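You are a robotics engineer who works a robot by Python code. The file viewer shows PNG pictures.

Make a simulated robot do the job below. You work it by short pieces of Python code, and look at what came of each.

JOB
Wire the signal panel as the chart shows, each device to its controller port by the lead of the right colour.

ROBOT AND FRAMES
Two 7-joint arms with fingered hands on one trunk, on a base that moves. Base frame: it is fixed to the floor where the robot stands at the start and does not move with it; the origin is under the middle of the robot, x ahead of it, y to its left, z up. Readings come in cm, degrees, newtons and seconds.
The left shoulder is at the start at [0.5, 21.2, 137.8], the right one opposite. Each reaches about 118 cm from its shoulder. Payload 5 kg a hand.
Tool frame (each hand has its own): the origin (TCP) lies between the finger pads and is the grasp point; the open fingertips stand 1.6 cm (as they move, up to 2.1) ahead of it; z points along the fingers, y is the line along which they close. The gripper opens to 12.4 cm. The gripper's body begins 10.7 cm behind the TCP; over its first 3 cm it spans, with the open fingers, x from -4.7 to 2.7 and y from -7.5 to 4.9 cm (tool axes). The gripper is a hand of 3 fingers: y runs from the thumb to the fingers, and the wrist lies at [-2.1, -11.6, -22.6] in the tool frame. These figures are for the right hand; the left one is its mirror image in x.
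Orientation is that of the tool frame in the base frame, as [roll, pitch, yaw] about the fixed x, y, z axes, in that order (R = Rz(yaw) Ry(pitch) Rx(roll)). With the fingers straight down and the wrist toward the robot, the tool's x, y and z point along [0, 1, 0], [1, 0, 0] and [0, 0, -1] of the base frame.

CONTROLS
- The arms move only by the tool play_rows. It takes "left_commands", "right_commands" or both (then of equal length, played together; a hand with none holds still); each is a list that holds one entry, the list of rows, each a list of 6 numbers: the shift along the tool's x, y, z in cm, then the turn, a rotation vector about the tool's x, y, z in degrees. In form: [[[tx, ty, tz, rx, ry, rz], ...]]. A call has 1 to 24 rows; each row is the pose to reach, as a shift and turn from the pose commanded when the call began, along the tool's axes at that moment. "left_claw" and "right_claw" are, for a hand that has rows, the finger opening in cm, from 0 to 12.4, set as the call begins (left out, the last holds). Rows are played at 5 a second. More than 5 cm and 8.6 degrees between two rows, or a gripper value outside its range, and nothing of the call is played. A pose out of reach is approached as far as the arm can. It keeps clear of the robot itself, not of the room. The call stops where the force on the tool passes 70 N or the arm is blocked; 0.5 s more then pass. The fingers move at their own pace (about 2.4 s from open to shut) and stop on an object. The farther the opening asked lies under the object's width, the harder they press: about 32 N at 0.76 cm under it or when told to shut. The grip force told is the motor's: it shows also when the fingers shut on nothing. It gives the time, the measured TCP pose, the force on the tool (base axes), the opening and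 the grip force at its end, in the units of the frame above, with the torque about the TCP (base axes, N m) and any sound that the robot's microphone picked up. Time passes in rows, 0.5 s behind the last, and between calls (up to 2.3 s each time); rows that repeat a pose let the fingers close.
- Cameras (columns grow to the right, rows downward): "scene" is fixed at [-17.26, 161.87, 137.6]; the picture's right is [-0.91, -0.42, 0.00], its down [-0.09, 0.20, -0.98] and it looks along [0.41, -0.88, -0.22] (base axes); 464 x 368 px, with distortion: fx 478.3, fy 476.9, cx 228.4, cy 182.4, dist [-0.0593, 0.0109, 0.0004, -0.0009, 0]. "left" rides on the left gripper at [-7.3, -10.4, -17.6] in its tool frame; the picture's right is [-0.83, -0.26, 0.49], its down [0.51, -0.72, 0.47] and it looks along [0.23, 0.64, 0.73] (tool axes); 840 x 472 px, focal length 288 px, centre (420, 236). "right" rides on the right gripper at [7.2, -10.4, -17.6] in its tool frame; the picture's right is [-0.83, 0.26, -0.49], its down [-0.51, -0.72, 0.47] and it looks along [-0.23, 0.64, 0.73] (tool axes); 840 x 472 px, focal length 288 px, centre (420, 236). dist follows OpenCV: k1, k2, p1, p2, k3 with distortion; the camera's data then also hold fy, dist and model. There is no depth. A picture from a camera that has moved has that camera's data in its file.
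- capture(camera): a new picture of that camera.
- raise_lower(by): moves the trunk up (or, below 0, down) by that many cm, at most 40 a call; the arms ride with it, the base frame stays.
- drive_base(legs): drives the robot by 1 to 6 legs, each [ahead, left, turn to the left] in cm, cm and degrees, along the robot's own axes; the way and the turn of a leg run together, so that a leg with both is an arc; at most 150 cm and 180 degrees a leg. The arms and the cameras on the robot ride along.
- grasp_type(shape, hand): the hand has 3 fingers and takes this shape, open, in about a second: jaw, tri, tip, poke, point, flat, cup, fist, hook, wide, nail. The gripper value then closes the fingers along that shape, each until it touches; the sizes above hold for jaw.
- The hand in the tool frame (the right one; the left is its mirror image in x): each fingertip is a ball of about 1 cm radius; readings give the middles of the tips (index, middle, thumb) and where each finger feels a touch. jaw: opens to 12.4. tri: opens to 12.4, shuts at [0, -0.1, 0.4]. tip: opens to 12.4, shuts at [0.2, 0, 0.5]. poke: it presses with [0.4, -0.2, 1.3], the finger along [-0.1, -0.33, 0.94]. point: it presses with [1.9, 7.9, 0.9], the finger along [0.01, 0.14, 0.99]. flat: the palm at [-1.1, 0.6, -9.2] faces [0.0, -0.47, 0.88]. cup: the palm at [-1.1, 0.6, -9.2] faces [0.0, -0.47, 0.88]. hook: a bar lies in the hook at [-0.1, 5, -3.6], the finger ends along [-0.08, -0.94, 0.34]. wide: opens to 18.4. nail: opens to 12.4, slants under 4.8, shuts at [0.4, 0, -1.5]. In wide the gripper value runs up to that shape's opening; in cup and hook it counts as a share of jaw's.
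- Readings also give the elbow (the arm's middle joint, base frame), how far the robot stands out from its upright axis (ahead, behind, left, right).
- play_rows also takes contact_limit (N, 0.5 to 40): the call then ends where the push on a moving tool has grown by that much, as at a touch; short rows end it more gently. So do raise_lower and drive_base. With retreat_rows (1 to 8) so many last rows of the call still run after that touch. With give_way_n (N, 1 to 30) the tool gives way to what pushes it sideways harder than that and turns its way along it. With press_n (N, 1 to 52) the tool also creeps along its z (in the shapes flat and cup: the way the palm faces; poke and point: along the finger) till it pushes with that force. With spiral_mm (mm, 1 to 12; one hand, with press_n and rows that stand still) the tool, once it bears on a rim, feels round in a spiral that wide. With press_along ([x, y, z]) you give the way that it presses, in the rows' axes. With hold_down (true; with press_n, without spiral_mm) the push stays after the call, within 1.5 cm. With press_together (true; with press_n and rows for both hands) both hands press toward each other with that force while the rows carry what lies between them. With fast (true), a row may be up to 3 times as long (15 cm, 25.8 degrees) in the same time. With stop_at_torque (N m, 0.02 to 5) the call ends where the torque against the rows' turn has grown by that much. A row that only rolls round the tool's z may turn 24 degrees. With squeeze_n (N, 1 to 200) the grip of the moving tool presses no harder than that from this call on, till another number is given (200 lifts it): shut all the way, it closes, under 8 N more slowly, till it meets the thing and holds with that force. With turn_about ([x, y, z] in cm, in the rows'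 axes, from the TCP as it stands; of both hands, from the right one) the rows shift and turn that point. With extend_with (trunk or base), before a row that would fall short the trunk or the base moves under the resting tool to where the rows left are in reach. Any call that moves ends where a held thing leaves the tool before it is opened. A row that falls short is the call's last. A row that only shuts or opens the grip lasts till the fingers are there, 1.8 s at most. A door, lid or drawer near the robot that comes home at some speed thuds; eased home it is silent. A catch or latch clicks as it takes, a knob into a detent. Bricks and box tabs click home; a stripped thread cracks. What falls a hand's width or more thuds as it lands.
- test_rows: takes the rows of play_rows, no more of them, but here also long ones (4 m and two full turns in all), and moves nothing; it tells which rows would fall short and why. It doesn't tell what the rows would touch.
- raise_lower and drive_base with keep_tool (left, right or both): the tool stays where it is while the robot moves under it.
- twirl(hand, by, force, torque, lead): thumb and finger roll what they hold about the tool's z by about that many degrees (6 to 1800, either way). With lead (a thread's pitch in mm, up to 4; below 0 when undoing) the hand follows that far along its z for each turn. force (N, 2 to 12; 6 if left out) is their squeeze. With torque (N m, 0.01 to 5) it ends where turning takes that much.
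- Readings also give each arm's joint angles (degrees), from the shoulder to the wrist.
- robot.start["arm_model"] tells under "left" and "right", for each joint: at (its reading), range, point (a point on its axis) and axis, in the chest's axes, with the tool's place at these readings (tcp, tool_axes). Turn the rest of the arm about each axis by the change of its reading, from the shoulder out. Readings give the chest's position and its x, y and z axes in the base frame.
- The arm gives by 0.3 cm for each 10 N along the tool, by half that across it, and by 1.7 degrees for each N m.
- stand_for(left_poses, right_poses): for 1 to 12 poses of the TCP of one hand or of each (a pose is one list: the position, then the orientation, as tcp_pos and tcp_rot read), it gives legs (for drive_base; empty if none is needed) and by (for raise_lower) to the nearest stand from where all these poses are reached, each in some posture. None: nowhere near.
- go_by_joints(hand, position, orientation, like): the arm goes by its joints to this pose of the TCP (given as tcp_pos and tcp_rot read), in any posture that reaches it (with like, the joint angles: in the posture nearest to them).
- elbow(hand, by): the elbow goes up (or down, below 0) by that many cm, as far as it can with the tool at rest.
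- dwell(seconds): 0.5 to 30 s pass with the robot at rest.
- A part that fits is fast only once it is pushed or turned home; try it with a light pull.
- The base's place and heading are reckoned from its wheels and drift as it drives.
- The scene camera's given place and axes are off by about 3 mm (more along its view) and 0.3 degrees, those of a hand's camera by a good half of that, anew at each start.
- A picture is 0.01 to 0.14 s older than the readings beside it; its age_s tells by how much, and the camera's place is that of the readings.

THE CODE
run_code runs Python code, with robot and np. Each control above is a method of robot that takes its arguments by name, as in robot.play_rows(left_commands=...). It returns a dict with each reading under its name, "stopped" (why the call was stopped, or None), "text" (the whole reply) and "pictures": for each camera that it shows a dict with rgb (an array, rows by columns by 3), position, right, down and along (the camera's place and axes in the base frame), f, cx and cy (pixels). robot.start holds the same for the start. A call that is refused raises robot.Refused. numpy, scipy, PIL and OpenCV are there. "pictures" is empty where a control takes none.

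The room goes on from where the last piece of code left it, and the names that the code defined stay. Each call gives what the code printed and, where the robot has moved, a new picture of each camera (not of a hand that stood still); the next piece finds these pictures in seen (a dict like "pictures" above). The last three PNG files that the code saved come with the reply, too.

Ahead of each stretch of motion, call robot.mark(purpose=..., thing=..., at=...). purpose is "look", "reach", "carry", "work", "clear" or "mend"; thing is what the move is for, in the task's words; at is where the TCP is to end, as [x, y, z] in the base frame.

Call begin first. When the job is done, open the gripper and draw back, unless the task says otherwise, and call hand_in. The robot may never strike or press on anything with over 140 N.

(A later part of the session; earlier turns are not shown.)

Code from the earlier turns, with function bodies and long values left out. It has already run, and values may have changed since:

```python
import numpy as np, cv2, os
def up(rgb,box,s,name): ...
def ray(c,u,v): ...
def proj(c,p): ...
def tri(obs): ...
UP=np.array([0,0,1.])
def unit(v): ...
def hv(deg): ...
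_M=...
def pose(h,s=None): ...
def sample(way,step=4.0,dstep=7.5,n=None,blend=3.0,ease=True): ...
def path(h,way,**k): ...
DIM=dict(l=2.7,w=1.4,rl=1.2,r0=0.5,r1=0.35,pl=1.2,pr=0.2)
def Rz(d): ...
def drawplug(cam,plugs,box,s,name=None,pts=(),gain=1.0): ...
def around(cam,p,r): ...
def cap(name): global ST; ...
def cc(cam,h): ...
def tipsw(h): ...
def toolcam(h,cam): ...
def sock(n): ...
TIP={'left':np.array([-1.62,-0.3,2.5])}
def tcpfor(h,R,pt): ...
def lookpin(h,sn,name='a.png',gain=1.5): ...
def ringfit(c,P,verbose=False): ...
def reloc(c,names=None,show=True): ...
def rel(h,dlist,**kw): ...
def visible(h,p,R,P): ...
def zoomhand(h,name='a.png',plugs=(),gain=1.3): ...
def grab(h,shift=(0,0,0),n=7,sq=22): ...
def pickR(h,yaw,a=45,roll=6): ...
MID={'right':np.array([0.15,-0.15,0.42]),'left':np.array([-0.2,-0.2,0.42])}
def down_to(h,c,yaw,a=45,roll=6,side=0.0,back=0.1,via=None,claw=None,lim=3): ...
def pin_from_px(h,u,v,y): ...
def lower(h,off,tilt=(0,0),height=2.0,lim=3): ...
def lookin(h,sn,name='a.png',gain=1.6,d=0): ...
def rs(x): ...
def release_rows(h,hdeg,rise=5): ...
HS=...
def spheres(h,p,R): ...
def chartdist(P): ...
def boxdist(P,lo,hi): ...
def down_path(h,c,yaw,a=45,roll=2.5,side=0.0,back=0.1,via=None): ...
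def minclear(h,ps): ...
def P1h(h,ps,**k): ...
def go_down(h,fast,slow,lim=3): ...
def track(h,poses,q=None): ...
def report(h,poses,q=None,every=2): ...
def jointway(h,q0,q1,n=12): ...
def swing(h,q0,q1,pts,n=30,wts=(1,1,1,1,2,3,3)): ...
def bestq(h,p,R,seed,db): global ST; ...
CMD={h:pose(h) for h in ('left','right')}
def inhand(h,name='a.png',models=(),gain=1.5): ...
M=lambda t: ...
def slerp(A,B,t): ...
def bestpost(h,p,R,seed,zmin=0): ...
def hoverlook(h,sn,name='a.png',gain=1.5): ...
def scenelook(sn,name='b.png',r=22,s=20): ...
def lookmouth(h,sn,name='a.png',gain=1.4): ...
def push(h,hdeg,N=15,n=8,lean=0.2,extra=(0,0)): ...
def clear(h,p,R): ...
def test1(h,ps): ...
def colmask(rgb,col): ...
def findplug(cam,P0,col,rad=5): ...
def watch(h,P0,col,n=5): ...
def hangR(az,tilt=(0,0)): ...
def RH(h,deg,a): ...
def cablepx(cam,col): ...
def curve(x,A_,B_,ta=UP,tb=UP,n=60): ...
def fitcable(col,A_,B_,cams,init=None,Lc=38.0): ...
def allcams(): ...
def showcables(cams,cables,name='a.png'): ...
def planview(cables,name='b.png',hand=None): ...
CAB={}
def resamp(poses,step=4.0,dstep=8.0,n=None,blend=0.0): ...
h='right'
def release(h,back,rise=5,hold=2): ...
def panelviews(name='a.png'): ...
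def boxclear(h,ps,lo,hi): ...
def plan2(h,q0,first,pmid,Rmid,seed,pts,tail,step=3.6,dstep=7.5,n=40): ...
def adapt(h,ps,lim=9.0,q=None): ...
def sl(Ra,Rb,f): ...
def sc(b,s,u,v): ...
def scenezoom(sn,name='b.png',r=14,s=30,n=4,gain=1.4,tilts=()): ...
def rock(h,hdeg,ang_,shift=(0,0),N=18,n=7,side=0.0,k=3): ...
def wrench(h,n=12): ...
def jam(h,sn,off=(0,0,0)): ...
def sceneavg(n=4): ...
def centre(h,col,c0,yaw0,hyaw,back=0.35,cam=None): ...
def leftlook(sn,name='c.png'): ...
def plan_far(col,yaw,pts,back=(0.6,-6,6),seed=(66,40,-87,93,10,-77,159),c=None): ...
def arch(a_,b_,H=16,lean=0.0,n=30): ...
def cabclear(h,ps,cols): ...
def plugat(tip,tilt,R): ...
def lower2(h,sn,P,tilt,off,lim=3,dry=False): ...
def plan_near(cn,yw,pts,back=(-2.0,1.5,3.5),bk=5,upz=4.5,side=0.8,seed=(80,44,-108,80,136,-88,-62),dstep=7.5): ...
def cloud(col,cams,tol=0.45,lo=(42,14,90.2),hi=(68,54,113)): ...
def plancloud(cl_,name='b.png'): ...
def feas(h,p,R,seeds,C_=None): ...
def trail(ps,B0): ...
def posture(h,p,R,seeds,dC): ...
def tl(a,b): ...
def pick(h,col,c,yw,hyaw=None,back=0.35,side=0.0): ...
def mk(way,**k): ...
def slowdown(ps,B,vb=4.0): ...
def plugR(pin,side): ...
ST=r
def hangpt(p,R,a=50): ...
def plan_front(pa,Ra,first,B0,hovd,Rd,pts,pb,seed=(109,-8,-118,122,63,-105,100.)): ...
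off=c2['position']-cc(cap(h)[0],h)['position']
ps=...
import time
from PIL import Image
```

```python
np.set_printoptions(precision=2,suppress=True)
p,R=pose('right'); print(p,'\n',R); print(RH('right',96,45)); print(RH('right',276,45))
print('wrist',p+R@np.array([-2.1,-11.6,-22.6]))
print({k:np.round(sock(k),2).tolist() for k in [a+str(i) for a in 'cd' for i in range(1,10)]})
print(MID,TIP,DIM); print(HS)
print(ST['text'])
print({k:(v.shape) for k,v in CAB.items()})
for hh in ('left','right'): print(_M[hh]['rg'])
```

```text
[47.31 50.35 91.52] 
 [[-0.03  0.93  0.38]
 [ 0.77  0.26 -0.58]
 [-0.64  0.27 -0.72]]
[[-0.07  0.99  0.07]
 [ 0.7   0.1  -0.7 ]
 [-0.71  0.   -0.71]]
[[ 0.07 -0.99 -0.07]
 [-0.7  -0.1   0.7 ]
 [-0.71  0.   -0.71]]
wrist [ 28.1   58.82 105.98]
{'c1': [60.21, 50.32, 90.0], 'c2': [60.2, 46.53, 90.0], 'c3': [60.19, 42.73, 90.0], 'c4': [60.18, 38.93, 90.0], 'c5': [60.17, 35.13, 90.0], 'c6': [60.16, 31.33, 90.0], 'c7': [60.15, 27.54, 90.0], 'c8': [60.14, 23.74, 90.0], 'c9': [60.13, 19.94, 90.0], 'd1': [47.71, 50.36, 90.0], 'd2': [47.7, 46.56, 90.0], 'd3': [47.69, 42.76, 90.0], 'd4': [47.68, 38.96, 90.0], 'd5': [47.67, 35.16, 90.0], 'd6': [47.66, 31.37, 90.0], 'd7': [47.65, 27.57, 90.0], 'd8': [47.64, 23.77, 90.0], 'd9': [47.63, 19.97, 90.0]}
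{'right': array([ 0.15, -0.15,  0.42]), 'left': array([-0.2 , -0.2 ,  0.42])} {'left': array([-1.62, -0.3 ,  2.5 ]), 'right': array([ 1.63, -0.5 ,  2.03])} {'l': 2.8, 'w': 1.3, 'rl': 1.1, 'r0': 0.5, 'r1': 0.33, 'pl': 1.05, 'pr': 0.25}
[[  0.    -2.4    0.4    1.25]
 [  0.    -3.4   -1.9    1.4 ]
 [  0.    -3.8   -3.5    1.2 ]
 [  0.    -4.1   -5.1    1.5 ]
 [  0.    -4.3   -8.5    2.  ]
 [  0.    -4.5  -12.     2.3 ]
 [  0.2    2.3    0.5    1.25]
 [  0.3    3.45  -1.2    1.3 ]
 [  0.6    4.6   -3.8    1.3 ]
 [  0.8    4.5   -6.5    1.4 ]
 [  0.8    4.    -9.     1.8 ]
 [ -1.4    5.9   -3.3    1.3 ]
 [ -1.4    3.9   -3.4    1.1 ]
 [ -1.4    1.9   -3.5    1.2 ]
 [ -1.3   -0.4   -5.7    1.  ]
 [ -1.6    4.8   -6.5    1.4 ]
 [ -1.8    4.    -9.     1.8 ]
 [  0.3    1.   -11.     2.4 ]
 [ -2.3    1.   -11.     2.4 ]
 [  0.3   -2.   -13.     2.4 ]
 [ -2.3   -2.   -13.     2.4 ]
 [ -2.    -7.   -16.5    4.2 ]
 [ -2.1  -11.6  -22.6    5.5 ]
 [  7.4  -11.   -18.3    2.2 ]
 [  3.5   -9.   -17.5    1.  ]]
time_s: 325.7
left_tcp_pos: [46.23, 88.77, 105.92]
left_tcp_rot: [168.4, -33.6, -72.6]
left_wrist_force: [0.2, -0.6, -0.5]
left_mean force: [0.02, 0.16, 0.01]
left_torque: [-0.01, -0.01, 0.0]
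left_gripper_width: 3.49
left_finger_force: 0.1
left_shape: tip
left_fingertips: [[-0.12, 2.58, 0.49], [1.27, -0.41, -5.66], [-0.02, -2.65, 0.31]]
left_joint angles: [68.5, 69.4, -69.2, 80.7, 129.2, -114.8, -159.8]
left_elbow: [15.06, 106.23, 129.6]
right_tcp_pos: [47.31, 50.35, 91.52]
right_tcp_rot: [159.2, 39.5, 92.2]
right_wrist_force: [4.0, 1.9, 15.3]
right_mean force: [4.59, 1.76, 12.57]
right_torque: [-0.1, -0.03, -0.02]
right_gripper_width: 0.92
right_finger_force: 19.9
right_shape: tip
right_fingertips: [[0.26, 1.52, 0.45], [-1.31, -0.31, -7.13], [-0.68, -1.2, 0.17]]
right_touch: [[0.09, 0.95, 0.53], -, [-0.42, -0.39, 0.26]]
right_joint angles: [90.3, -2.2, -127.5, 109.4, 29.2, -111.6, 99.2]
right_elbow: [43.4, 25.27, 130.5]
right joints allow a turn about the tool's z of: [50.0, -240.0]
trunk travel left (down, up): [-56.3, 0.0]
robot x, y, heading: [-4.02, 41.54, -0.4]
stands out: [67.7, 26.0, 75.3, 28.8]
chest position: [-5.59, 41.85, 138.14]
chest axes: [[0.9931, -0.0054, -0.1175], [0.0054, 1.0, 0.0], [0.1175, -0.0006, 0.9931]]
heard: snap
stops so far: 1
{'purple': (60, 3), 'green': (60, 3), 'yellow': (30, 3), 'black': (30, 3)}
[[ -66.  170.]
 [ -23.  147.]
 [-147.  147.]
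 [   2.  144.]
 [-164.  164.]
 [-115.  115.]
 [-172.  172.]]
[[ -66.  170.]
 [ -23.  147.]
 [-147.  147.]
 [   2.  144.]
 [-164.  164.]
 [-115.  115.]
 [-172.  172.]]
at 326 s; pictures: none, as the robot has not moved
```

```python
h='right'
cs=sceneavg(); u=findplug(cs,(36,44,62),'red'); print(u); o,d=ray(cs,*u)
for x in (34,35,36,37,38): print(o+d*(x-o[0])/d[0])
q0=ST['right_joint angles']
seeds=[q0,(80,20,-100,90,30,-90,100),(70,30,-90,80,20,-80,130)]
for hd in (96,105,115,125,135,145,160):
    R=RH(h,hd,45); 
    print(hd,'c3',posture(h,tcpfor(h,R,sock('c3')),R,seeds,(0,0,0)),np.round(feas(h,tcpfor(h,R,sock('c3')),R,seeds)[1]) if feas(h,tcpfor(h,R,sock('c3')),R,seeds) else None,
      '| air',posture(h,(36,44,62),R,seeds,(0,0,0)), np.round(feas(h,(36,44,62),R,seeds)[1]) if feas(h,(36,44,62),R,seeds) else None)
cl=cc(cap('left')[0],'left'); print('left sees',proj(cl,np.array([36,44,62.])),proj(cl,sock('c3')),proj(cl,sock('c1')))
cr=cc(cap('right')[0],'right'); print('right sees',proj(cr,np.array([36,44,62.])))
up(cs['rgb'],(150,200,270,360),6,'a.png')
```

```text
(np.float64(224.87584418716835), np.float64(331.03424987940184))
[34.   56.11 69.28]
[35.   54.04 67.95]
[36.   51.97 66.61]
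[37.   49.9  65.27]
[38.   47.83 63.94]
96 c3 m18 ymin13 z94-146 [  95.    5. -123.   93.   44.  -96.   79.] | air m25 ymin16 z89-112 [  58.    0. -128.   83.   20. -105.   93.]
105 c3 m21 ymin10 z93-146 [  97.    6. -126.   98.   40.  -91.   77.] | air m30 ymin13 z89-110 [  60.    1. -132.   86.   15. -102.   91.]
115 c3 m26 ymin7 z92-145 [  90.   13. -118.  103.   26.  -91.   66.] | air m35 ymin10 z90-112 [  59.    4. -133.   90.    6.  -99.   85.]
125 c3 m30 ymin5 z91-146 [  91.   17. -120.  107.   21.  -84.   61.] | air m40 ymin7 z90-111 [  61.    5. -136.   93.   -0.  -95.   82.]
135 c3 m34 ymin1 z91-145 [  93.   19. -123.  110.   16.  -76.   59.] | air m44 ymin5 z90-111 [  62.    7. -139.   96.   -6.  -90.   79.]
145 c3 m32 ymin0 z91-144 [  96.   21. -126.  112.   11.  -67.   57.] | air m46 ymin2 z91-111 [  64.    8. -142.   98.  -13.  -84.   76.]
160 c3 m30 ymin-4 z90-146 [  99.   25. -130.  113.    2.  -52.   54.] | air m44 ymin-1 z92-111 [  67.   11. -146.  100.  -23.  -75.   73.]
left sees [496.19 351.37] [392.25 479.94] [408.93 483.51]
right sees [ 24.15 546.93]
at 326 s; pictures: a.png
```

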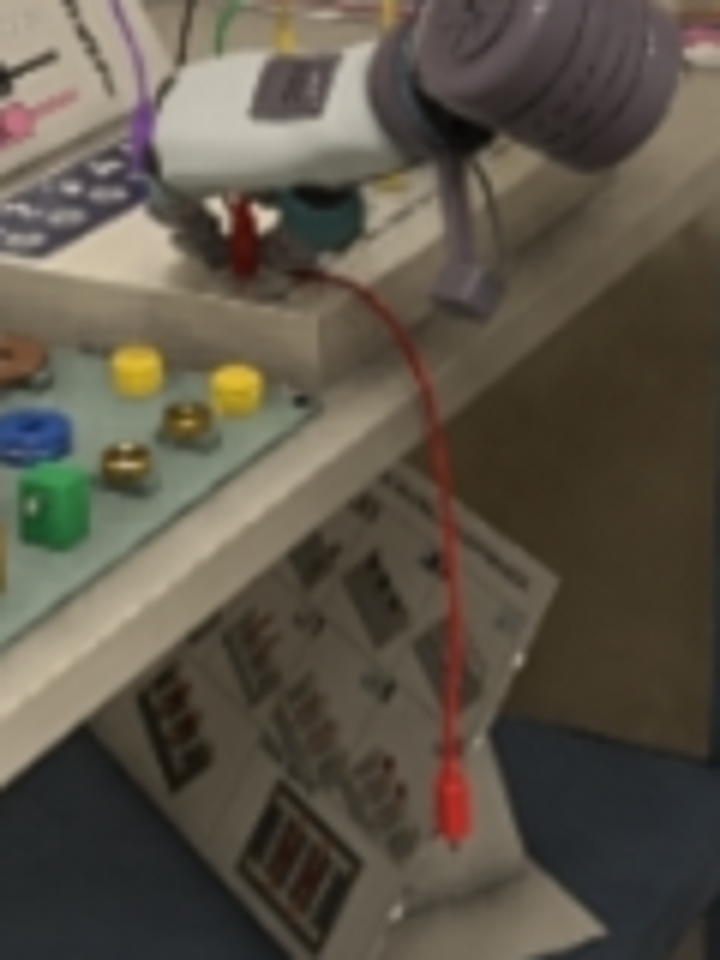

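```python
from scipy.optimize import minimize
import matplotlib
```

```text
Traceback (most recent call last):
  File "code215", line 2, in <module>
    import matplotlib
ModuleNotFoundError: No module named 'matplotlib'
at 326 s; pictures: none, as the robot has not moved
```

```python
from scipy.optimize import minimize
NS=24; LC=36.0; ds=LC/NS
def rodE(T,A,B,u0,u1,tw0,Lg,gj):
    # T: (...,NS,3) raw tangents; A,B tails; start tangent +z, end tangent -z
    t=T/np.linalg.norm(T,axis=-1,keepdims=True); sh=t.shape[:-2]
    z=np.broadcast_to([0,0,1.],sh+(1,3)); tt=np.concatenate([z,t,-z],-2)
    cs_=np.clip((tt[...,:-1,:]*tt[...,1:,:]).sum(-1),-0.999,1); w=np.ones(NS+1); w[0]=w[-1]=2
    Eb=(w*2*(1-cs_)/(1+cs_)).sum(-1)/ds
    X=A+np.cumsum(t,-2)*ds
    u=np.broadcast_to(u0,sh+(3,)).copy()
    for i in range(NS+1):
        a,b=tt[...,i,:],tt[...,i+1,:]; u=u-((u*b).sum(-1)/(1+cs_[...,i]))[...,None]*(a+b)
    th=np.arctan2(u[...,0]*u1[1]-u[...,1]*u1[0],u[...,0]*u1[0]+u[...,1]*u1[1]); th=tw0+(th-tw0+np.pi)%(2*np.pi)-np.pi
    E=Eb+gj*th**2/(2*LC)+(X[...,2]-90).sum(-1)*ds/Lg**3+0.5*((X[...,-1,:]-B)**2).sum(-1)+0.3*(np.minimum(X[...,2]-90.3,0)**2).sum(-1)+0.05*((np.linalg.norm(T,axis=-1)-1)**2).sum(-1)
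    return E,X,th
def rod(A,B,twists,Lg=7.8,gj=1.0):
    e=unit((B-A)*[1,1,0]); s=(np.arange(NS)+0.5)/NS*np.pi; T=np.outer(np.cos(s),UP)+np.outer(np.sin(s),e); b=np.cross(UP,e); out=[]; th=0
    for tw in twists:
        u1=Rz(tw)@b
        def fg(x):
            Xs=np.vstack([x,x+1e-5*np.eye(len(x)),x-1e-5*np.eye(len(x))]).reshape(-1,NS,3); E=rodE(Xs,A,B,b,u1,th,Lg,gj)[0]; n=len(x)
            return E[0],(E[1:n+1]-E[n+1:])/2e-5
        r=minimize(fg,T.ravel()+1e-3*np.random.randn(NS*3),jac=True,method='L-BFGS-B',options=dict(maxiter=400)); T=r.x.reshape(NS,3); E,X,th=rodE(T,A,B,b,u1,th,Lg,gj); th=float(th); out.append(np.vstack([A,X]))
    return out
def drawrods(sets,name):
    ims=[]
    for Xs,lab in sets:
        im=np.full((330,600,3),255,np.uint8); f=lambda P:(int((58-P[1])*7),int((72-P[0])*8)); g=lambda P:(int(310+(58-P[1])*7),int(320-(P[2]-90)*10))
        for k in [a+str(i) for a in 'cd' for i in range(1,10)]: cv2.circle(im,f(sock(k)),4,(0,0,0),1); cv2.circle(im,g(sock(k)),4,(0,0,0),1)
        for X,col in Xs:
            cv2.polylines(im,[np.array([f(P) for P in X])],False,col,2); cv2.polylines(im,[np.array([g(P) for P in X])],False,col,2)
        cv2.putText(im,lab,(5,15),0,0.5,(0,0,0),1); ims.append(im)
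    if len(ims)%2: ims.append(ims[0]*0+255)
    Image.fromarray(np.vstack([np.hstack(ims[i:i+2]) for i in range(0,len(ims),2)])).save(name)
t0=time.time(); tws=list(range(0,-331,-30))
Xr=rod(sock('d1')+[0,0,3.9],sock('c3')+[0,0,3.9],tws); Xg=rod(sock('d3')+[0,0,3.9],sock('c6')+[0,0,3.9],tws[:6]); print(time.time()-t0)
drawrods([([(Xg[-1],(0,160,0)),(CAB['green'],(150,220,150))],'green -150')]+[([(Xr[i],(255,0,0))],'red %d'%tws[i]) for i in (2,4,6,8,10)],'a.png')
```

```text
2.525923013687134
at 326 s; pictures: a.png
```

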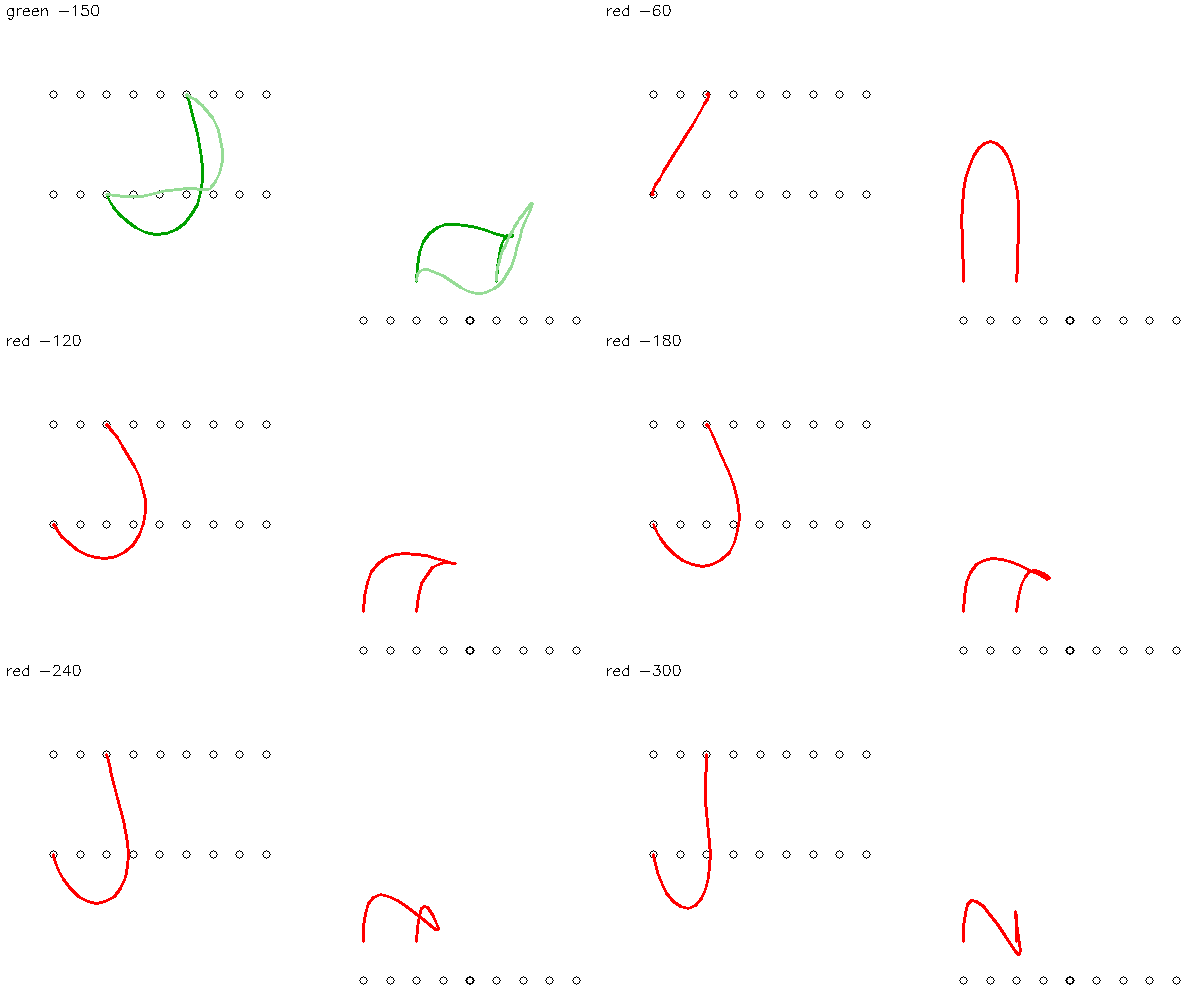

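```python
def rod(A,B,twists,Lg=7.8,gj=1.0,bias=(0,0,0)):
    e=unit((B-A)*[1,1,0]); s=(np.arange(NS)+0.5)/NS*np.pi; T=np.outer(np.cos(s),UP+np.array(bias))+np.outer(np.sin(s),e); b=np.cross(UP,e); out=[]; th=0
    for tw in twists:
        u1=Rz(tw)@b
        def fg(x):
            Xs=np.vstack([x,x+1e-5*np.eye(len(x)),x-1e-5*np.eye(len(x))]).reshape(-1,NS,3); E=rodE(Xs,A,B,b,u1,th,Lg,gj)[0]; n=len(x)
            return E[0],(E[1:n+1]-E[n+1:])/2e-5
        r=minimize(fg,T.ravel(),jac=True,method='L-BFGS-B',options=dict(maxiter=600)); T=r.x.reshape(NS,3); E,X,th=rodE(T,A,B,b,u1,th,Lg,gj); th=float(th); out.append(np.vstack([A,X]))
    return out
t3=np.array([0,0,3.9])
tws=list(range(0,451,30)); Xp=rod(sock('d1')+t3,sock('c3')+t3,tws,bias=(0.2,0.5,0))
drawrods([([(Xp[i],(255,0,0))],'red %d'%tws[i]) for i in (0,4,8,10,12,14)],'a.png')
a,_=cap('scene'); up(a['rgb'],(150,170,290,280),7,'b.png')
```

```text
at 326 s; pictures: a.png, b.png
```

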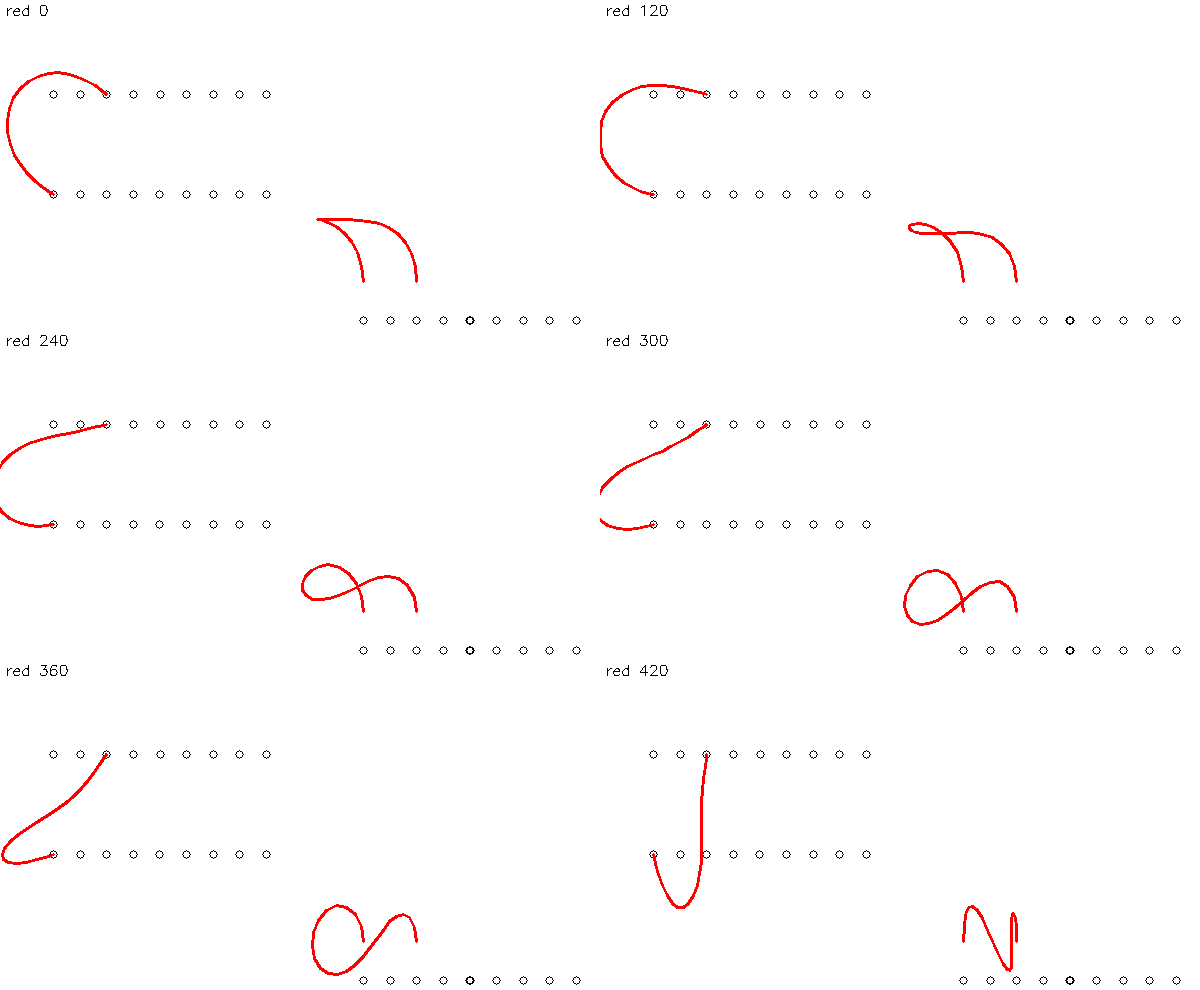

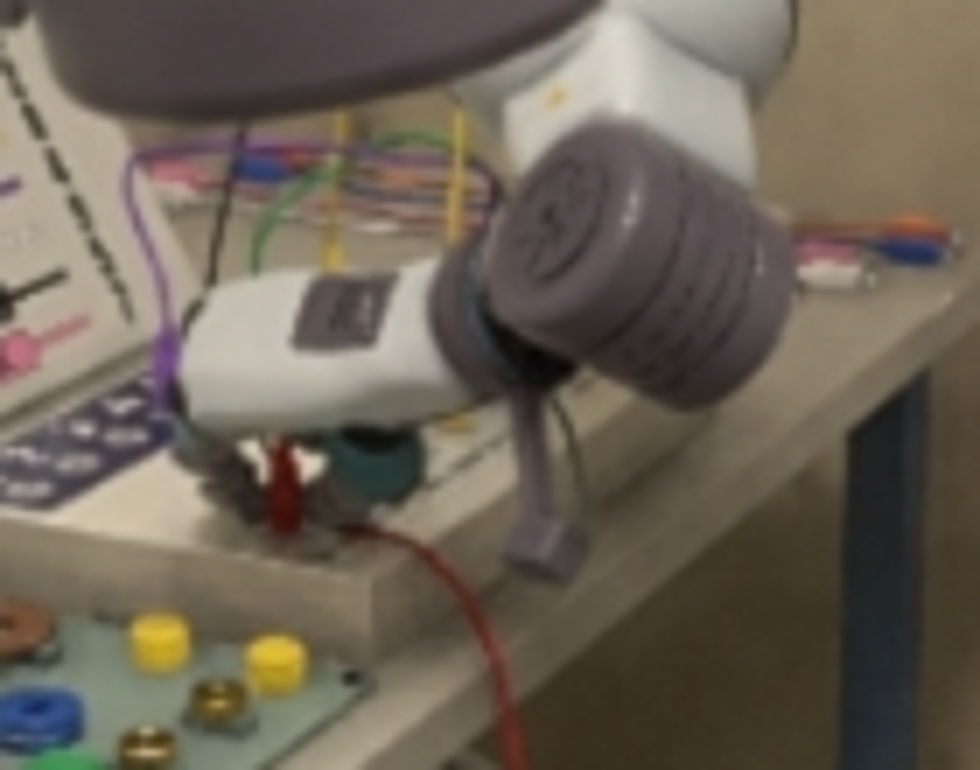

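```python
h='right'; p,R=pose(h); Cs=CMD[h]
hold,(p0,R0)=release(h,96,hold=3)
Ra=RH(h,203,45); est=np.array([36.8,48.5,67.0]); pre=est+6.0*hv(203)+[0,0,2.5]
way=[(p0,R0),(p0+[-1.0,3.0,4.5],R0),(np.array([39,55,99.]),RH(h,115,45)),(np.array([31.5,52,92.]),RH(h,150,45)),(np.array([30.5,48,79.]),RH(h,190,45)),(pre,Ra)]
ps=hold+sample(way,step=3.8,dstep=7.5,blend=2.5)
tr=report(h,ps); print(len(ps),test1(h,ps[:24]))
# the later carry, for a check of the joint ranges
Rc=RH(h,105,45); hov=tcpfor(h,Rc,sock('c3')+[0,0,1.8])
way2=[(pre,Ra),(est,Ra),(est+[-4,2,6],Ra),(np.array([32,55,90.]),RH(h,175,45)),(np.array([38,58,105.]),RH(h,150,45)),(np.array([50,57,105.]),RH(h,120,45)),(hov+[-0.5,4,2.5],Rc),(hov,Rc)]
ps2=sample(way2); report(h,ps2,q=tr[-1]['q']);
```

```text
0 ok [47. 50. 92.] [  90.   -2. -127.  110.   29. -112.   99.] dq 0 E [ 43.  25. 130.] W [ 28.  59. 106.]
2 ok [47. 50. 92.] [  90.   -2. -127.  110.   29. -112.   99.] dq 0 E [ 43.  25. 130.] W [ 28.  59. 106.]
4 ok [46. 53. 96.] [  93.   -4. -123.  111.   33. -114.   97.] dq 3 E [ 44.  27. 133.] W [ 27.  62. 111.]
6 ok [40. 55. 98.] [  95.   -6. -119.  116.   41. -113.   88.] dq 4 E [ 44.  28. 134.] W [ 23.  63. 115.]
8 ok [36. 54. 97.] [  96.   -6. -124.  124.   36. -109.   85.] dq 5 E [ 44.  29. 135.] W [ 19.  59. 114.]
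10 ok [33. 53. 94.] [  97.   -7. -132.  130.   25. -103.   84.] dq 6 E [ 43.  29. 135.] W [ 15.  53. 111.]
12 ok [31. 51. 90.] [  97.   -8. -142.  133.   11.  -97.   84.] dq 7 E [ 43.  30. 135.] W [ 13.  47. 108.]
13 FAIL [31. 51. 88.] [  96.   -8. -147.  133.    3.  -93.   82.] dq 8 E [ 43.  29. 135.] W [ 14.  44. 105.]
14 FAIL [31. 50. 86.] [  91.    1. -147.  132.   -9.  -87.   71.] dq 12 E [ 44.  21. 130.] W [ 15.  41. 103.]
16 ok [31. 49. 81.] [  85.   14. -147.  128.  -26.  -69.   58.] dq 10 E [ 41.  10. 125.] W [17. 36. 99.]
18 ok [31. 47. 75.] [  80.   21. -147.  119.  -40.  -51.   55.] dq 8 E [ 39.   5. 122.] W [20. 32. 92.]
20 ok [31. 46. 70.] [  76.   23. -147.  111.  -51.  -42.   60.] dq 4 E [ 37.   4. 119.] W [23. 30. 87.]
{'chart': (22.4, 11, 0), 'wall': (40.1, 11, 0), 'panel': (-0.7, 0, 0), 'table': (3.3, 0, 0)}
21 every row is in reach
0 ok [33. 47. 69.] [  76.   22. -146.  109.  -51.  -40.   62.] dq 2 E [ 37.   4. 119.] W [24. 31. 86.]
2 ok [34. 50. 71.] [  79.   19. -145.  110.  -45.  -40.   60.] dq 6 E [ 39.   7. 121.] W [25. 34. 89.]
4 ok [33. 52. 79.] [  83.   17. -143.  121.  -30.  -54.   53.] dq 8 E [ 41.   9. 124.] W [21. 37. 96.]
6 ok [32. 54. 86.] [  84.   14. -136.  129.  -15.  -70.   50.] dq 8 E [ 42.  11. 125.] W [ 18.  42. 103.]
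8 ok [33. 56. 93.] [  85.   11. -126.  133.   -2.  -85.   49.] dq 7 E [ 42.  14. 126.] W [ 17.  47. 111.]
10 ok [ 36.  57. 100.] [  87.    8. -115.  133.   12.  -95.   50.] dq 6 E [ 43.  17. 129.] W [ 18.  52. 118.]
12 ok [ 40.  58. 105.] [  88.    6. -106.  128.   21. -104.   51.] dq 4 E [ 44.  19. 130.] W [ 22.  57. 122.]
14 ok [ 46.  57. 105.] [  87.    5. -103.  118.   25. -109.   54.] dq 5 E [ 43.  20. 129.] W [ 28.  61. 122.]
16 ok [ 52.  55. 103.] [  85.    5. -101.  108.   26. -110.   56.] dq 4 E [ 43.  19. 128.] W [ 35.  63. 121.]
18 ok [57. 50. 99.] [  83.    9. -102.  103.   25. -107.   58.] dq 3 E [ 43.  17. 126.] W [ 41.  60. 117.]
20 ok [60. 45. 95.] [  81.   13. -104.   99.   23. -104.   59.] dq 3 E [ 42.  13. 125.] W [ 45.  56. 113.]
21 ok [61. 43. 94.] [  81.   15. -104.   99.   23. -103.   59.] dq 2 E [ 41.  12. 124.] W [ 46.  54. 112.]
{'chart': (10.1, 11, 21), 'wall': (25.7, 11, 21), 'panel': (2.6, 6, 21), 'table': (4.9, 0, 5)}
at 326 s; pictures: scene
```

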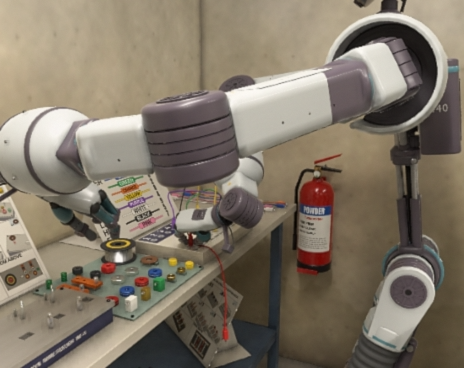

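```python
robot.mark(purpose='clear',thing='red lead plug in LASER socket',at=[36,54,97])
hold,(p0,R0)=release(h,96,hold=3)
way=[(p0,R0),(p0+[-1.0,3.0,4.5],R0),(np.array([39,55,99.]),RH(h,115,45)),(np.array([33,53,95.]),RH(h,140,45))]
ps=hold+sample(way,step=3.8,dstep=7.5,blend=2.0); print(len(ps),test1(h,ps))
r=P1h(h,ps,rc=2.4)
cs=sceneavg(); up(cs['rgb'],(150,190,270,360),6,'a.png')
```

```text
12 every row is in reach
right err [ 0.19 -0.29  0.03] 0.6
t 328.7 stopped: None
right p [33.19, 52.71, 95.03] rot [-179.9, 44.4, 140.1] F [0.3, 0.4, -0.3] w 2.52 g 0.1 q [90.0, -1.1, -125.5, 130.8, 20.2, -108.3, 74.7] elb [43.55, 24.16, 130.19]
  | right joints allow a turn about the tool's z of: [10.0, -200.0]
  | stops so far: 1
at 329 s; pictures: scene, right, a.png
```

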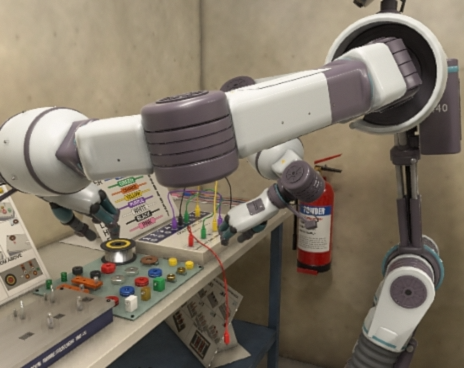

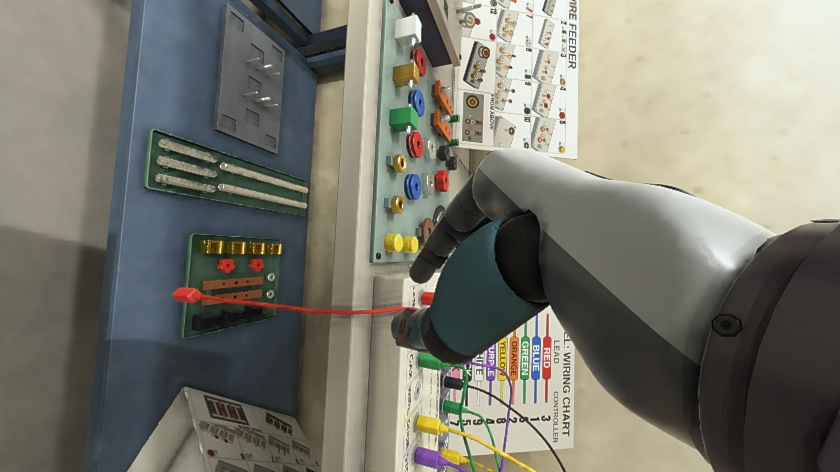

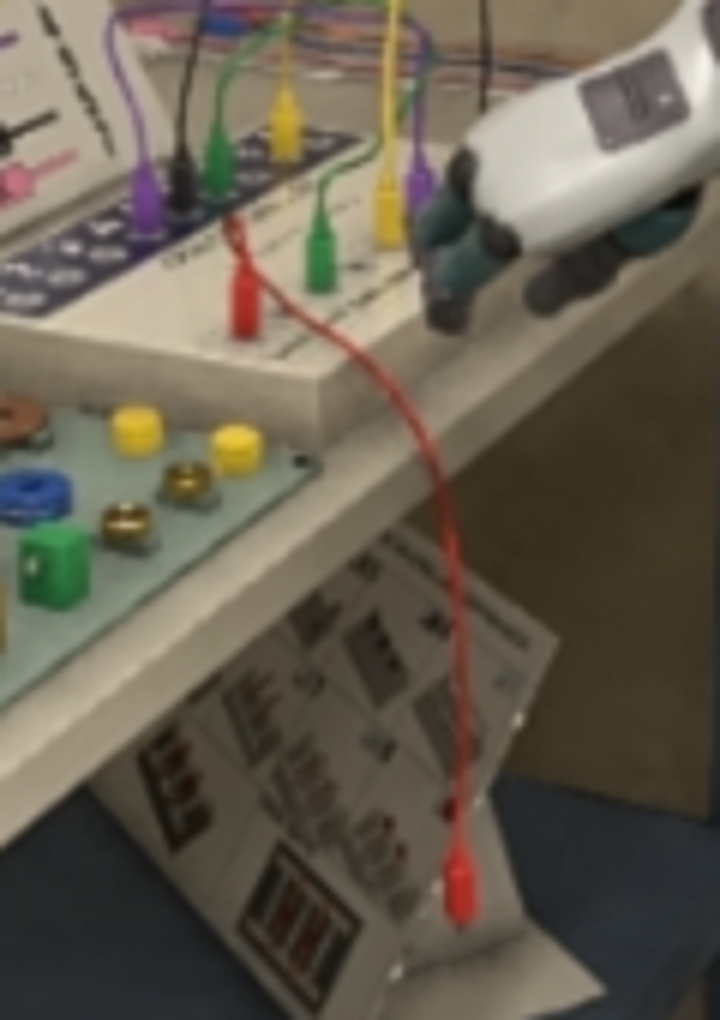

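```python
out,a,b=watch(h,(36.5,49,65),'red',n=4)
up(a['rgb'],(160,260,480,380),3.5,'a.png'); up(sceneavg()['rgb'],(170,205,230,265),16,'b.png')
cl=cc(cap('left')[0],'left'); up(cl['rgb'],(330,330,490,472),6,'c.png')
```

```text
[36.88 50.62 64.34] [0.76, 0.76]
 [36.88 50.62 64.34] [0.75, 0.75]
 [36.88 50.63 64.35] [0.75, 0.75]
 [36.88 50.63 64.34] [0.76, 0.76]
at 329 s; pictures: a.png, b.png, c.png
```

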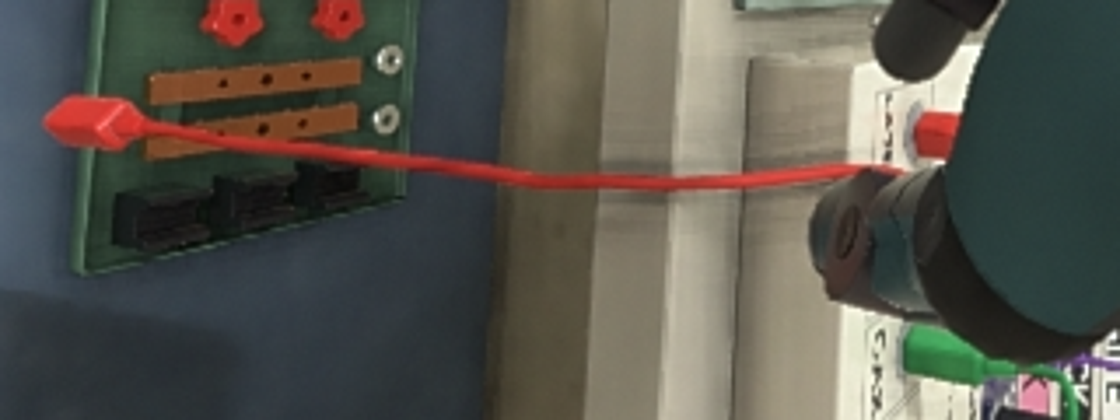

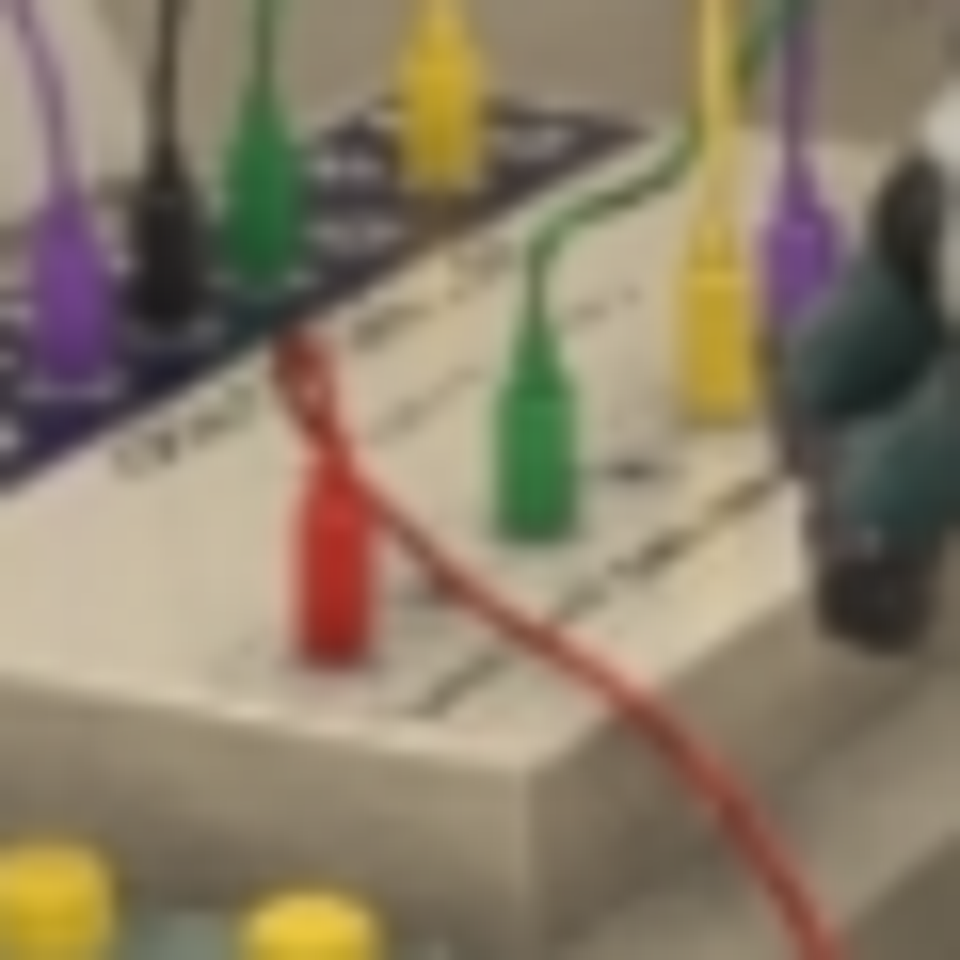

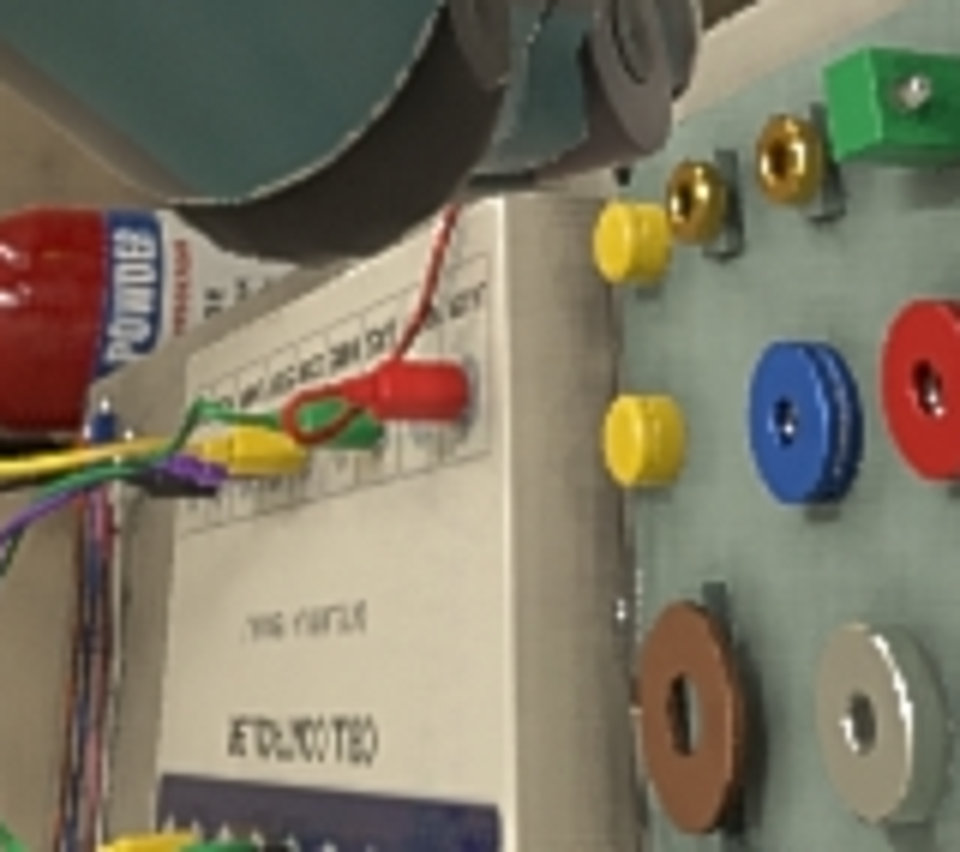

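```python
a=reloc(cc(cap('right')[0],'right')); cs=sceneavg()
P,e=tri([(a,*sc((160,260),3.5,90,122)),(cs,*sc((150,190),6,460,893))]); print(P,e)
drawplug(a,[(P,np.column_stack([-UP,[0,1,0],np.cross(-UP,[0,1,0])]))],(160,275,220,315),14,'a.png'); drawplug(cs,[(P,np.column_stack([-UP,[0,1,0],np.cross(-UP,[0,1,0])]))],(212,322,242,352),20,'b.png')
Pd=P
Ra=RH(h,115,45); g=Pd+[0,0,0.1]-Ra@MID[h]; pre=g+4.5*hv(135)+[0,0,2.0]
way=[(np.array([31.5,53,86.]),RH(h,135,45)),(np.array([31.5,54,74.]),RH(h,120,45)),(pre,Ra)]
ps=path(h,way,step=4,dstep=7.5,blend=2.5); tr=report(h,ps); print(len(ps),test1(h,ps),pre)
```

```text
reloc [('d4', [0.35, -0.55])] [ 0.04  0.26 -0.1   0.06  0.04  0.11] 0.06564885311200896
[36.77 49.6  62.81] [0.06, 0.06]
0 ok [33. 53. 93.] [  88.   -2. -127.  129.   19. -109.   76.] dq 2 E [ 43.  25. 128.] W [ 14.  53. 111.]
2 ok [32. 53. 86.] [  81.   -5. -131.  121.   17. -110.   80.] dq 4 E [ 41.  27. 122.] W [ 13.  55. 103.]
4 ok [32. 54. 78.] [  72.   -6. -132.  109.   17. -110.   83.] dq 6 E [ 39.  28. 116.] W [14. 59. 96.]
6 ok [32. 54. 71.] [  66.   -7. -133.   97.   17. -107.   86.] dq 6 E [ 36.  29. 111.] W [15. 61. 88.]
8 ok [34. 53. 65.] [  62.   -8. -134.   88.   16. -103.   87.] dq 3 E [ 34.  29. 109.] W [17. 61. 83.]
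{'chart': (36.5, 11, 3), 'wall': (53.3, 11, 8), 'panel': (7.2, 6, 0), 'table': (2.3, 11, 4)}
9 every row is in reach [33.64 53.02 65.31]
at 329 s; pictures: scene, a.png, b.png
```

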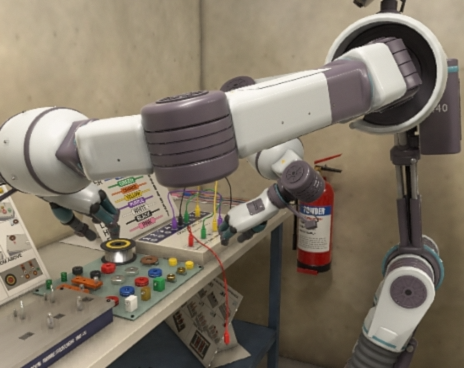

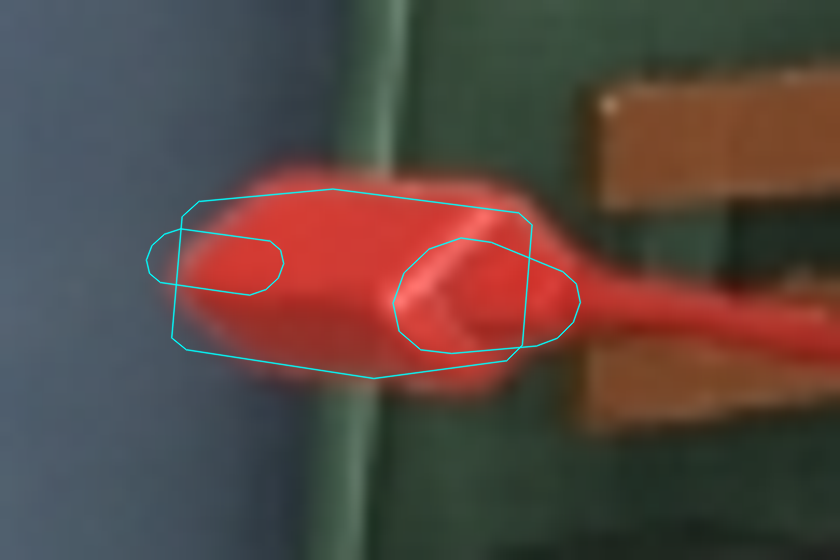

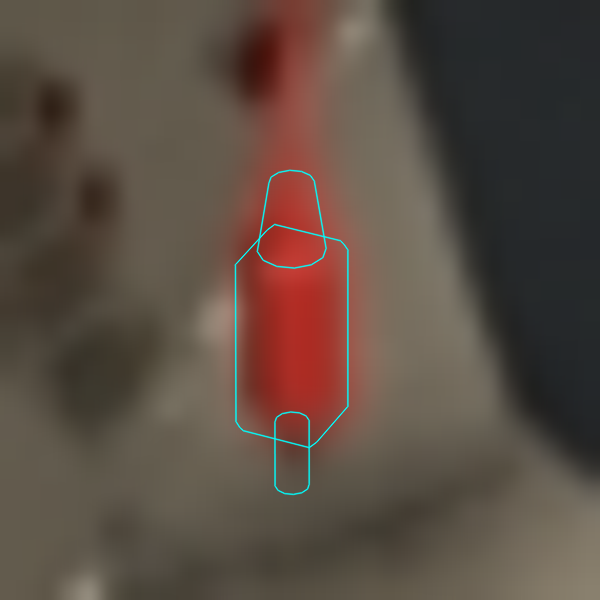

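```python
ims=[]
for yw in (25,35,45,55):
    y=hv(yw); ims.append(drawplug(a,[(Pd+[0,0.05,0],np.column_stack([-UP,y,np.cross(-UP,y)]))],(165,282,210,308),14,None,gain=1.2))
Image.fromarray(np.vstack([np.hstack(ims[:2]),np.hstack(ims[2:])])).save('a.png')
```

```text
at 329 s; pictures: a.png
```

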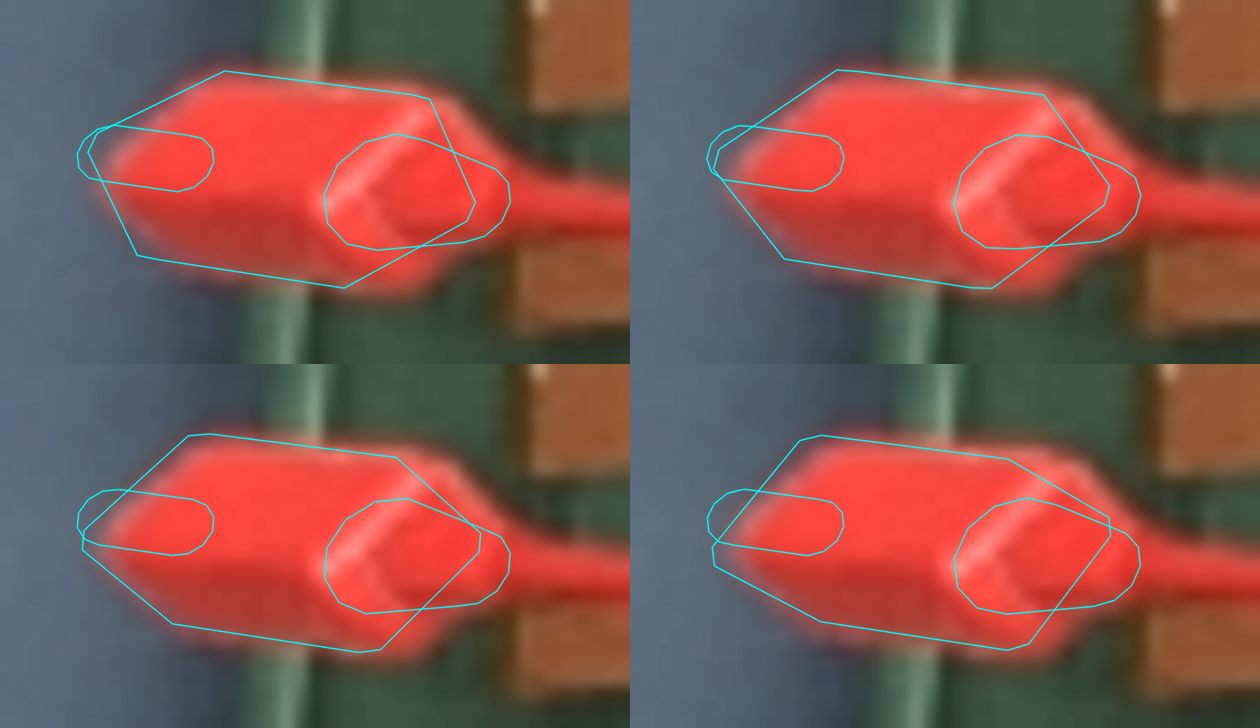

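```python
Pd=np.array([36.77,49.62,63.05]); Ra=RH(h,132,45); g=Pd+[0,0,0.3]-Ra@MID[h]; pre=g+3.2*hv(132)+[0,0,1.5]
way=[(np.array([31.5,53,86.]),RH(h,138,45)),(np.array([32,53.5,72.]),RH(h,133,45)),(pre,Ra)]
ps=path(h,way,step=4,dstep=7.5,blend=2.5); print(len(ps),test1(h,ps),minclear(h,ps),pre)
robot.mark(purpose='reach',thing='free plug of the red lead',at=[float(x) for x in g])
r=P1h(h,ps,rc=3.6)
a=cc(cap('right')[0],'right'); cs=sceneavg(); y=hv(42); Rm=np.column_stack([-UP,y,np.cross(-UP,y)])
drawplug(a,[(Pd,Rm)],around(a,Pd,35),12,'a.png',pts=tipsw(h)); drawplug(cs,[(Pd,Rm)],around(cs,Pd,22),18,'b.png',pts=tipsw(h))
```

```text
9 every row is in reach {'chart': (37.0, 11, 3), 'wall': (53.6, 11, 8), 'panel': (7.2, 6, 0), 'table': (2.9, 11, 4)} [34.61 52.24 65.25]
right err [0.01 0.1  0.25] 0.32
t 331.8 stopped: None
right p [34.62, 52.34, 65.5] rot [-180.0, 45.3, 132.1] F [-1.0, 0.2, -0.6] w 3.58 g 0.0 q [44.6, 10.6, -112.3, 94.1, -20.4, -91.9, 54.4] elb [24.4, 15.01, 99.07]
  | right joints allow a turn about the tool's z of: [100.0, -200.0]
  | stops so far: 1
at 332 s; pictures: scene, right, a.png, b.png
```

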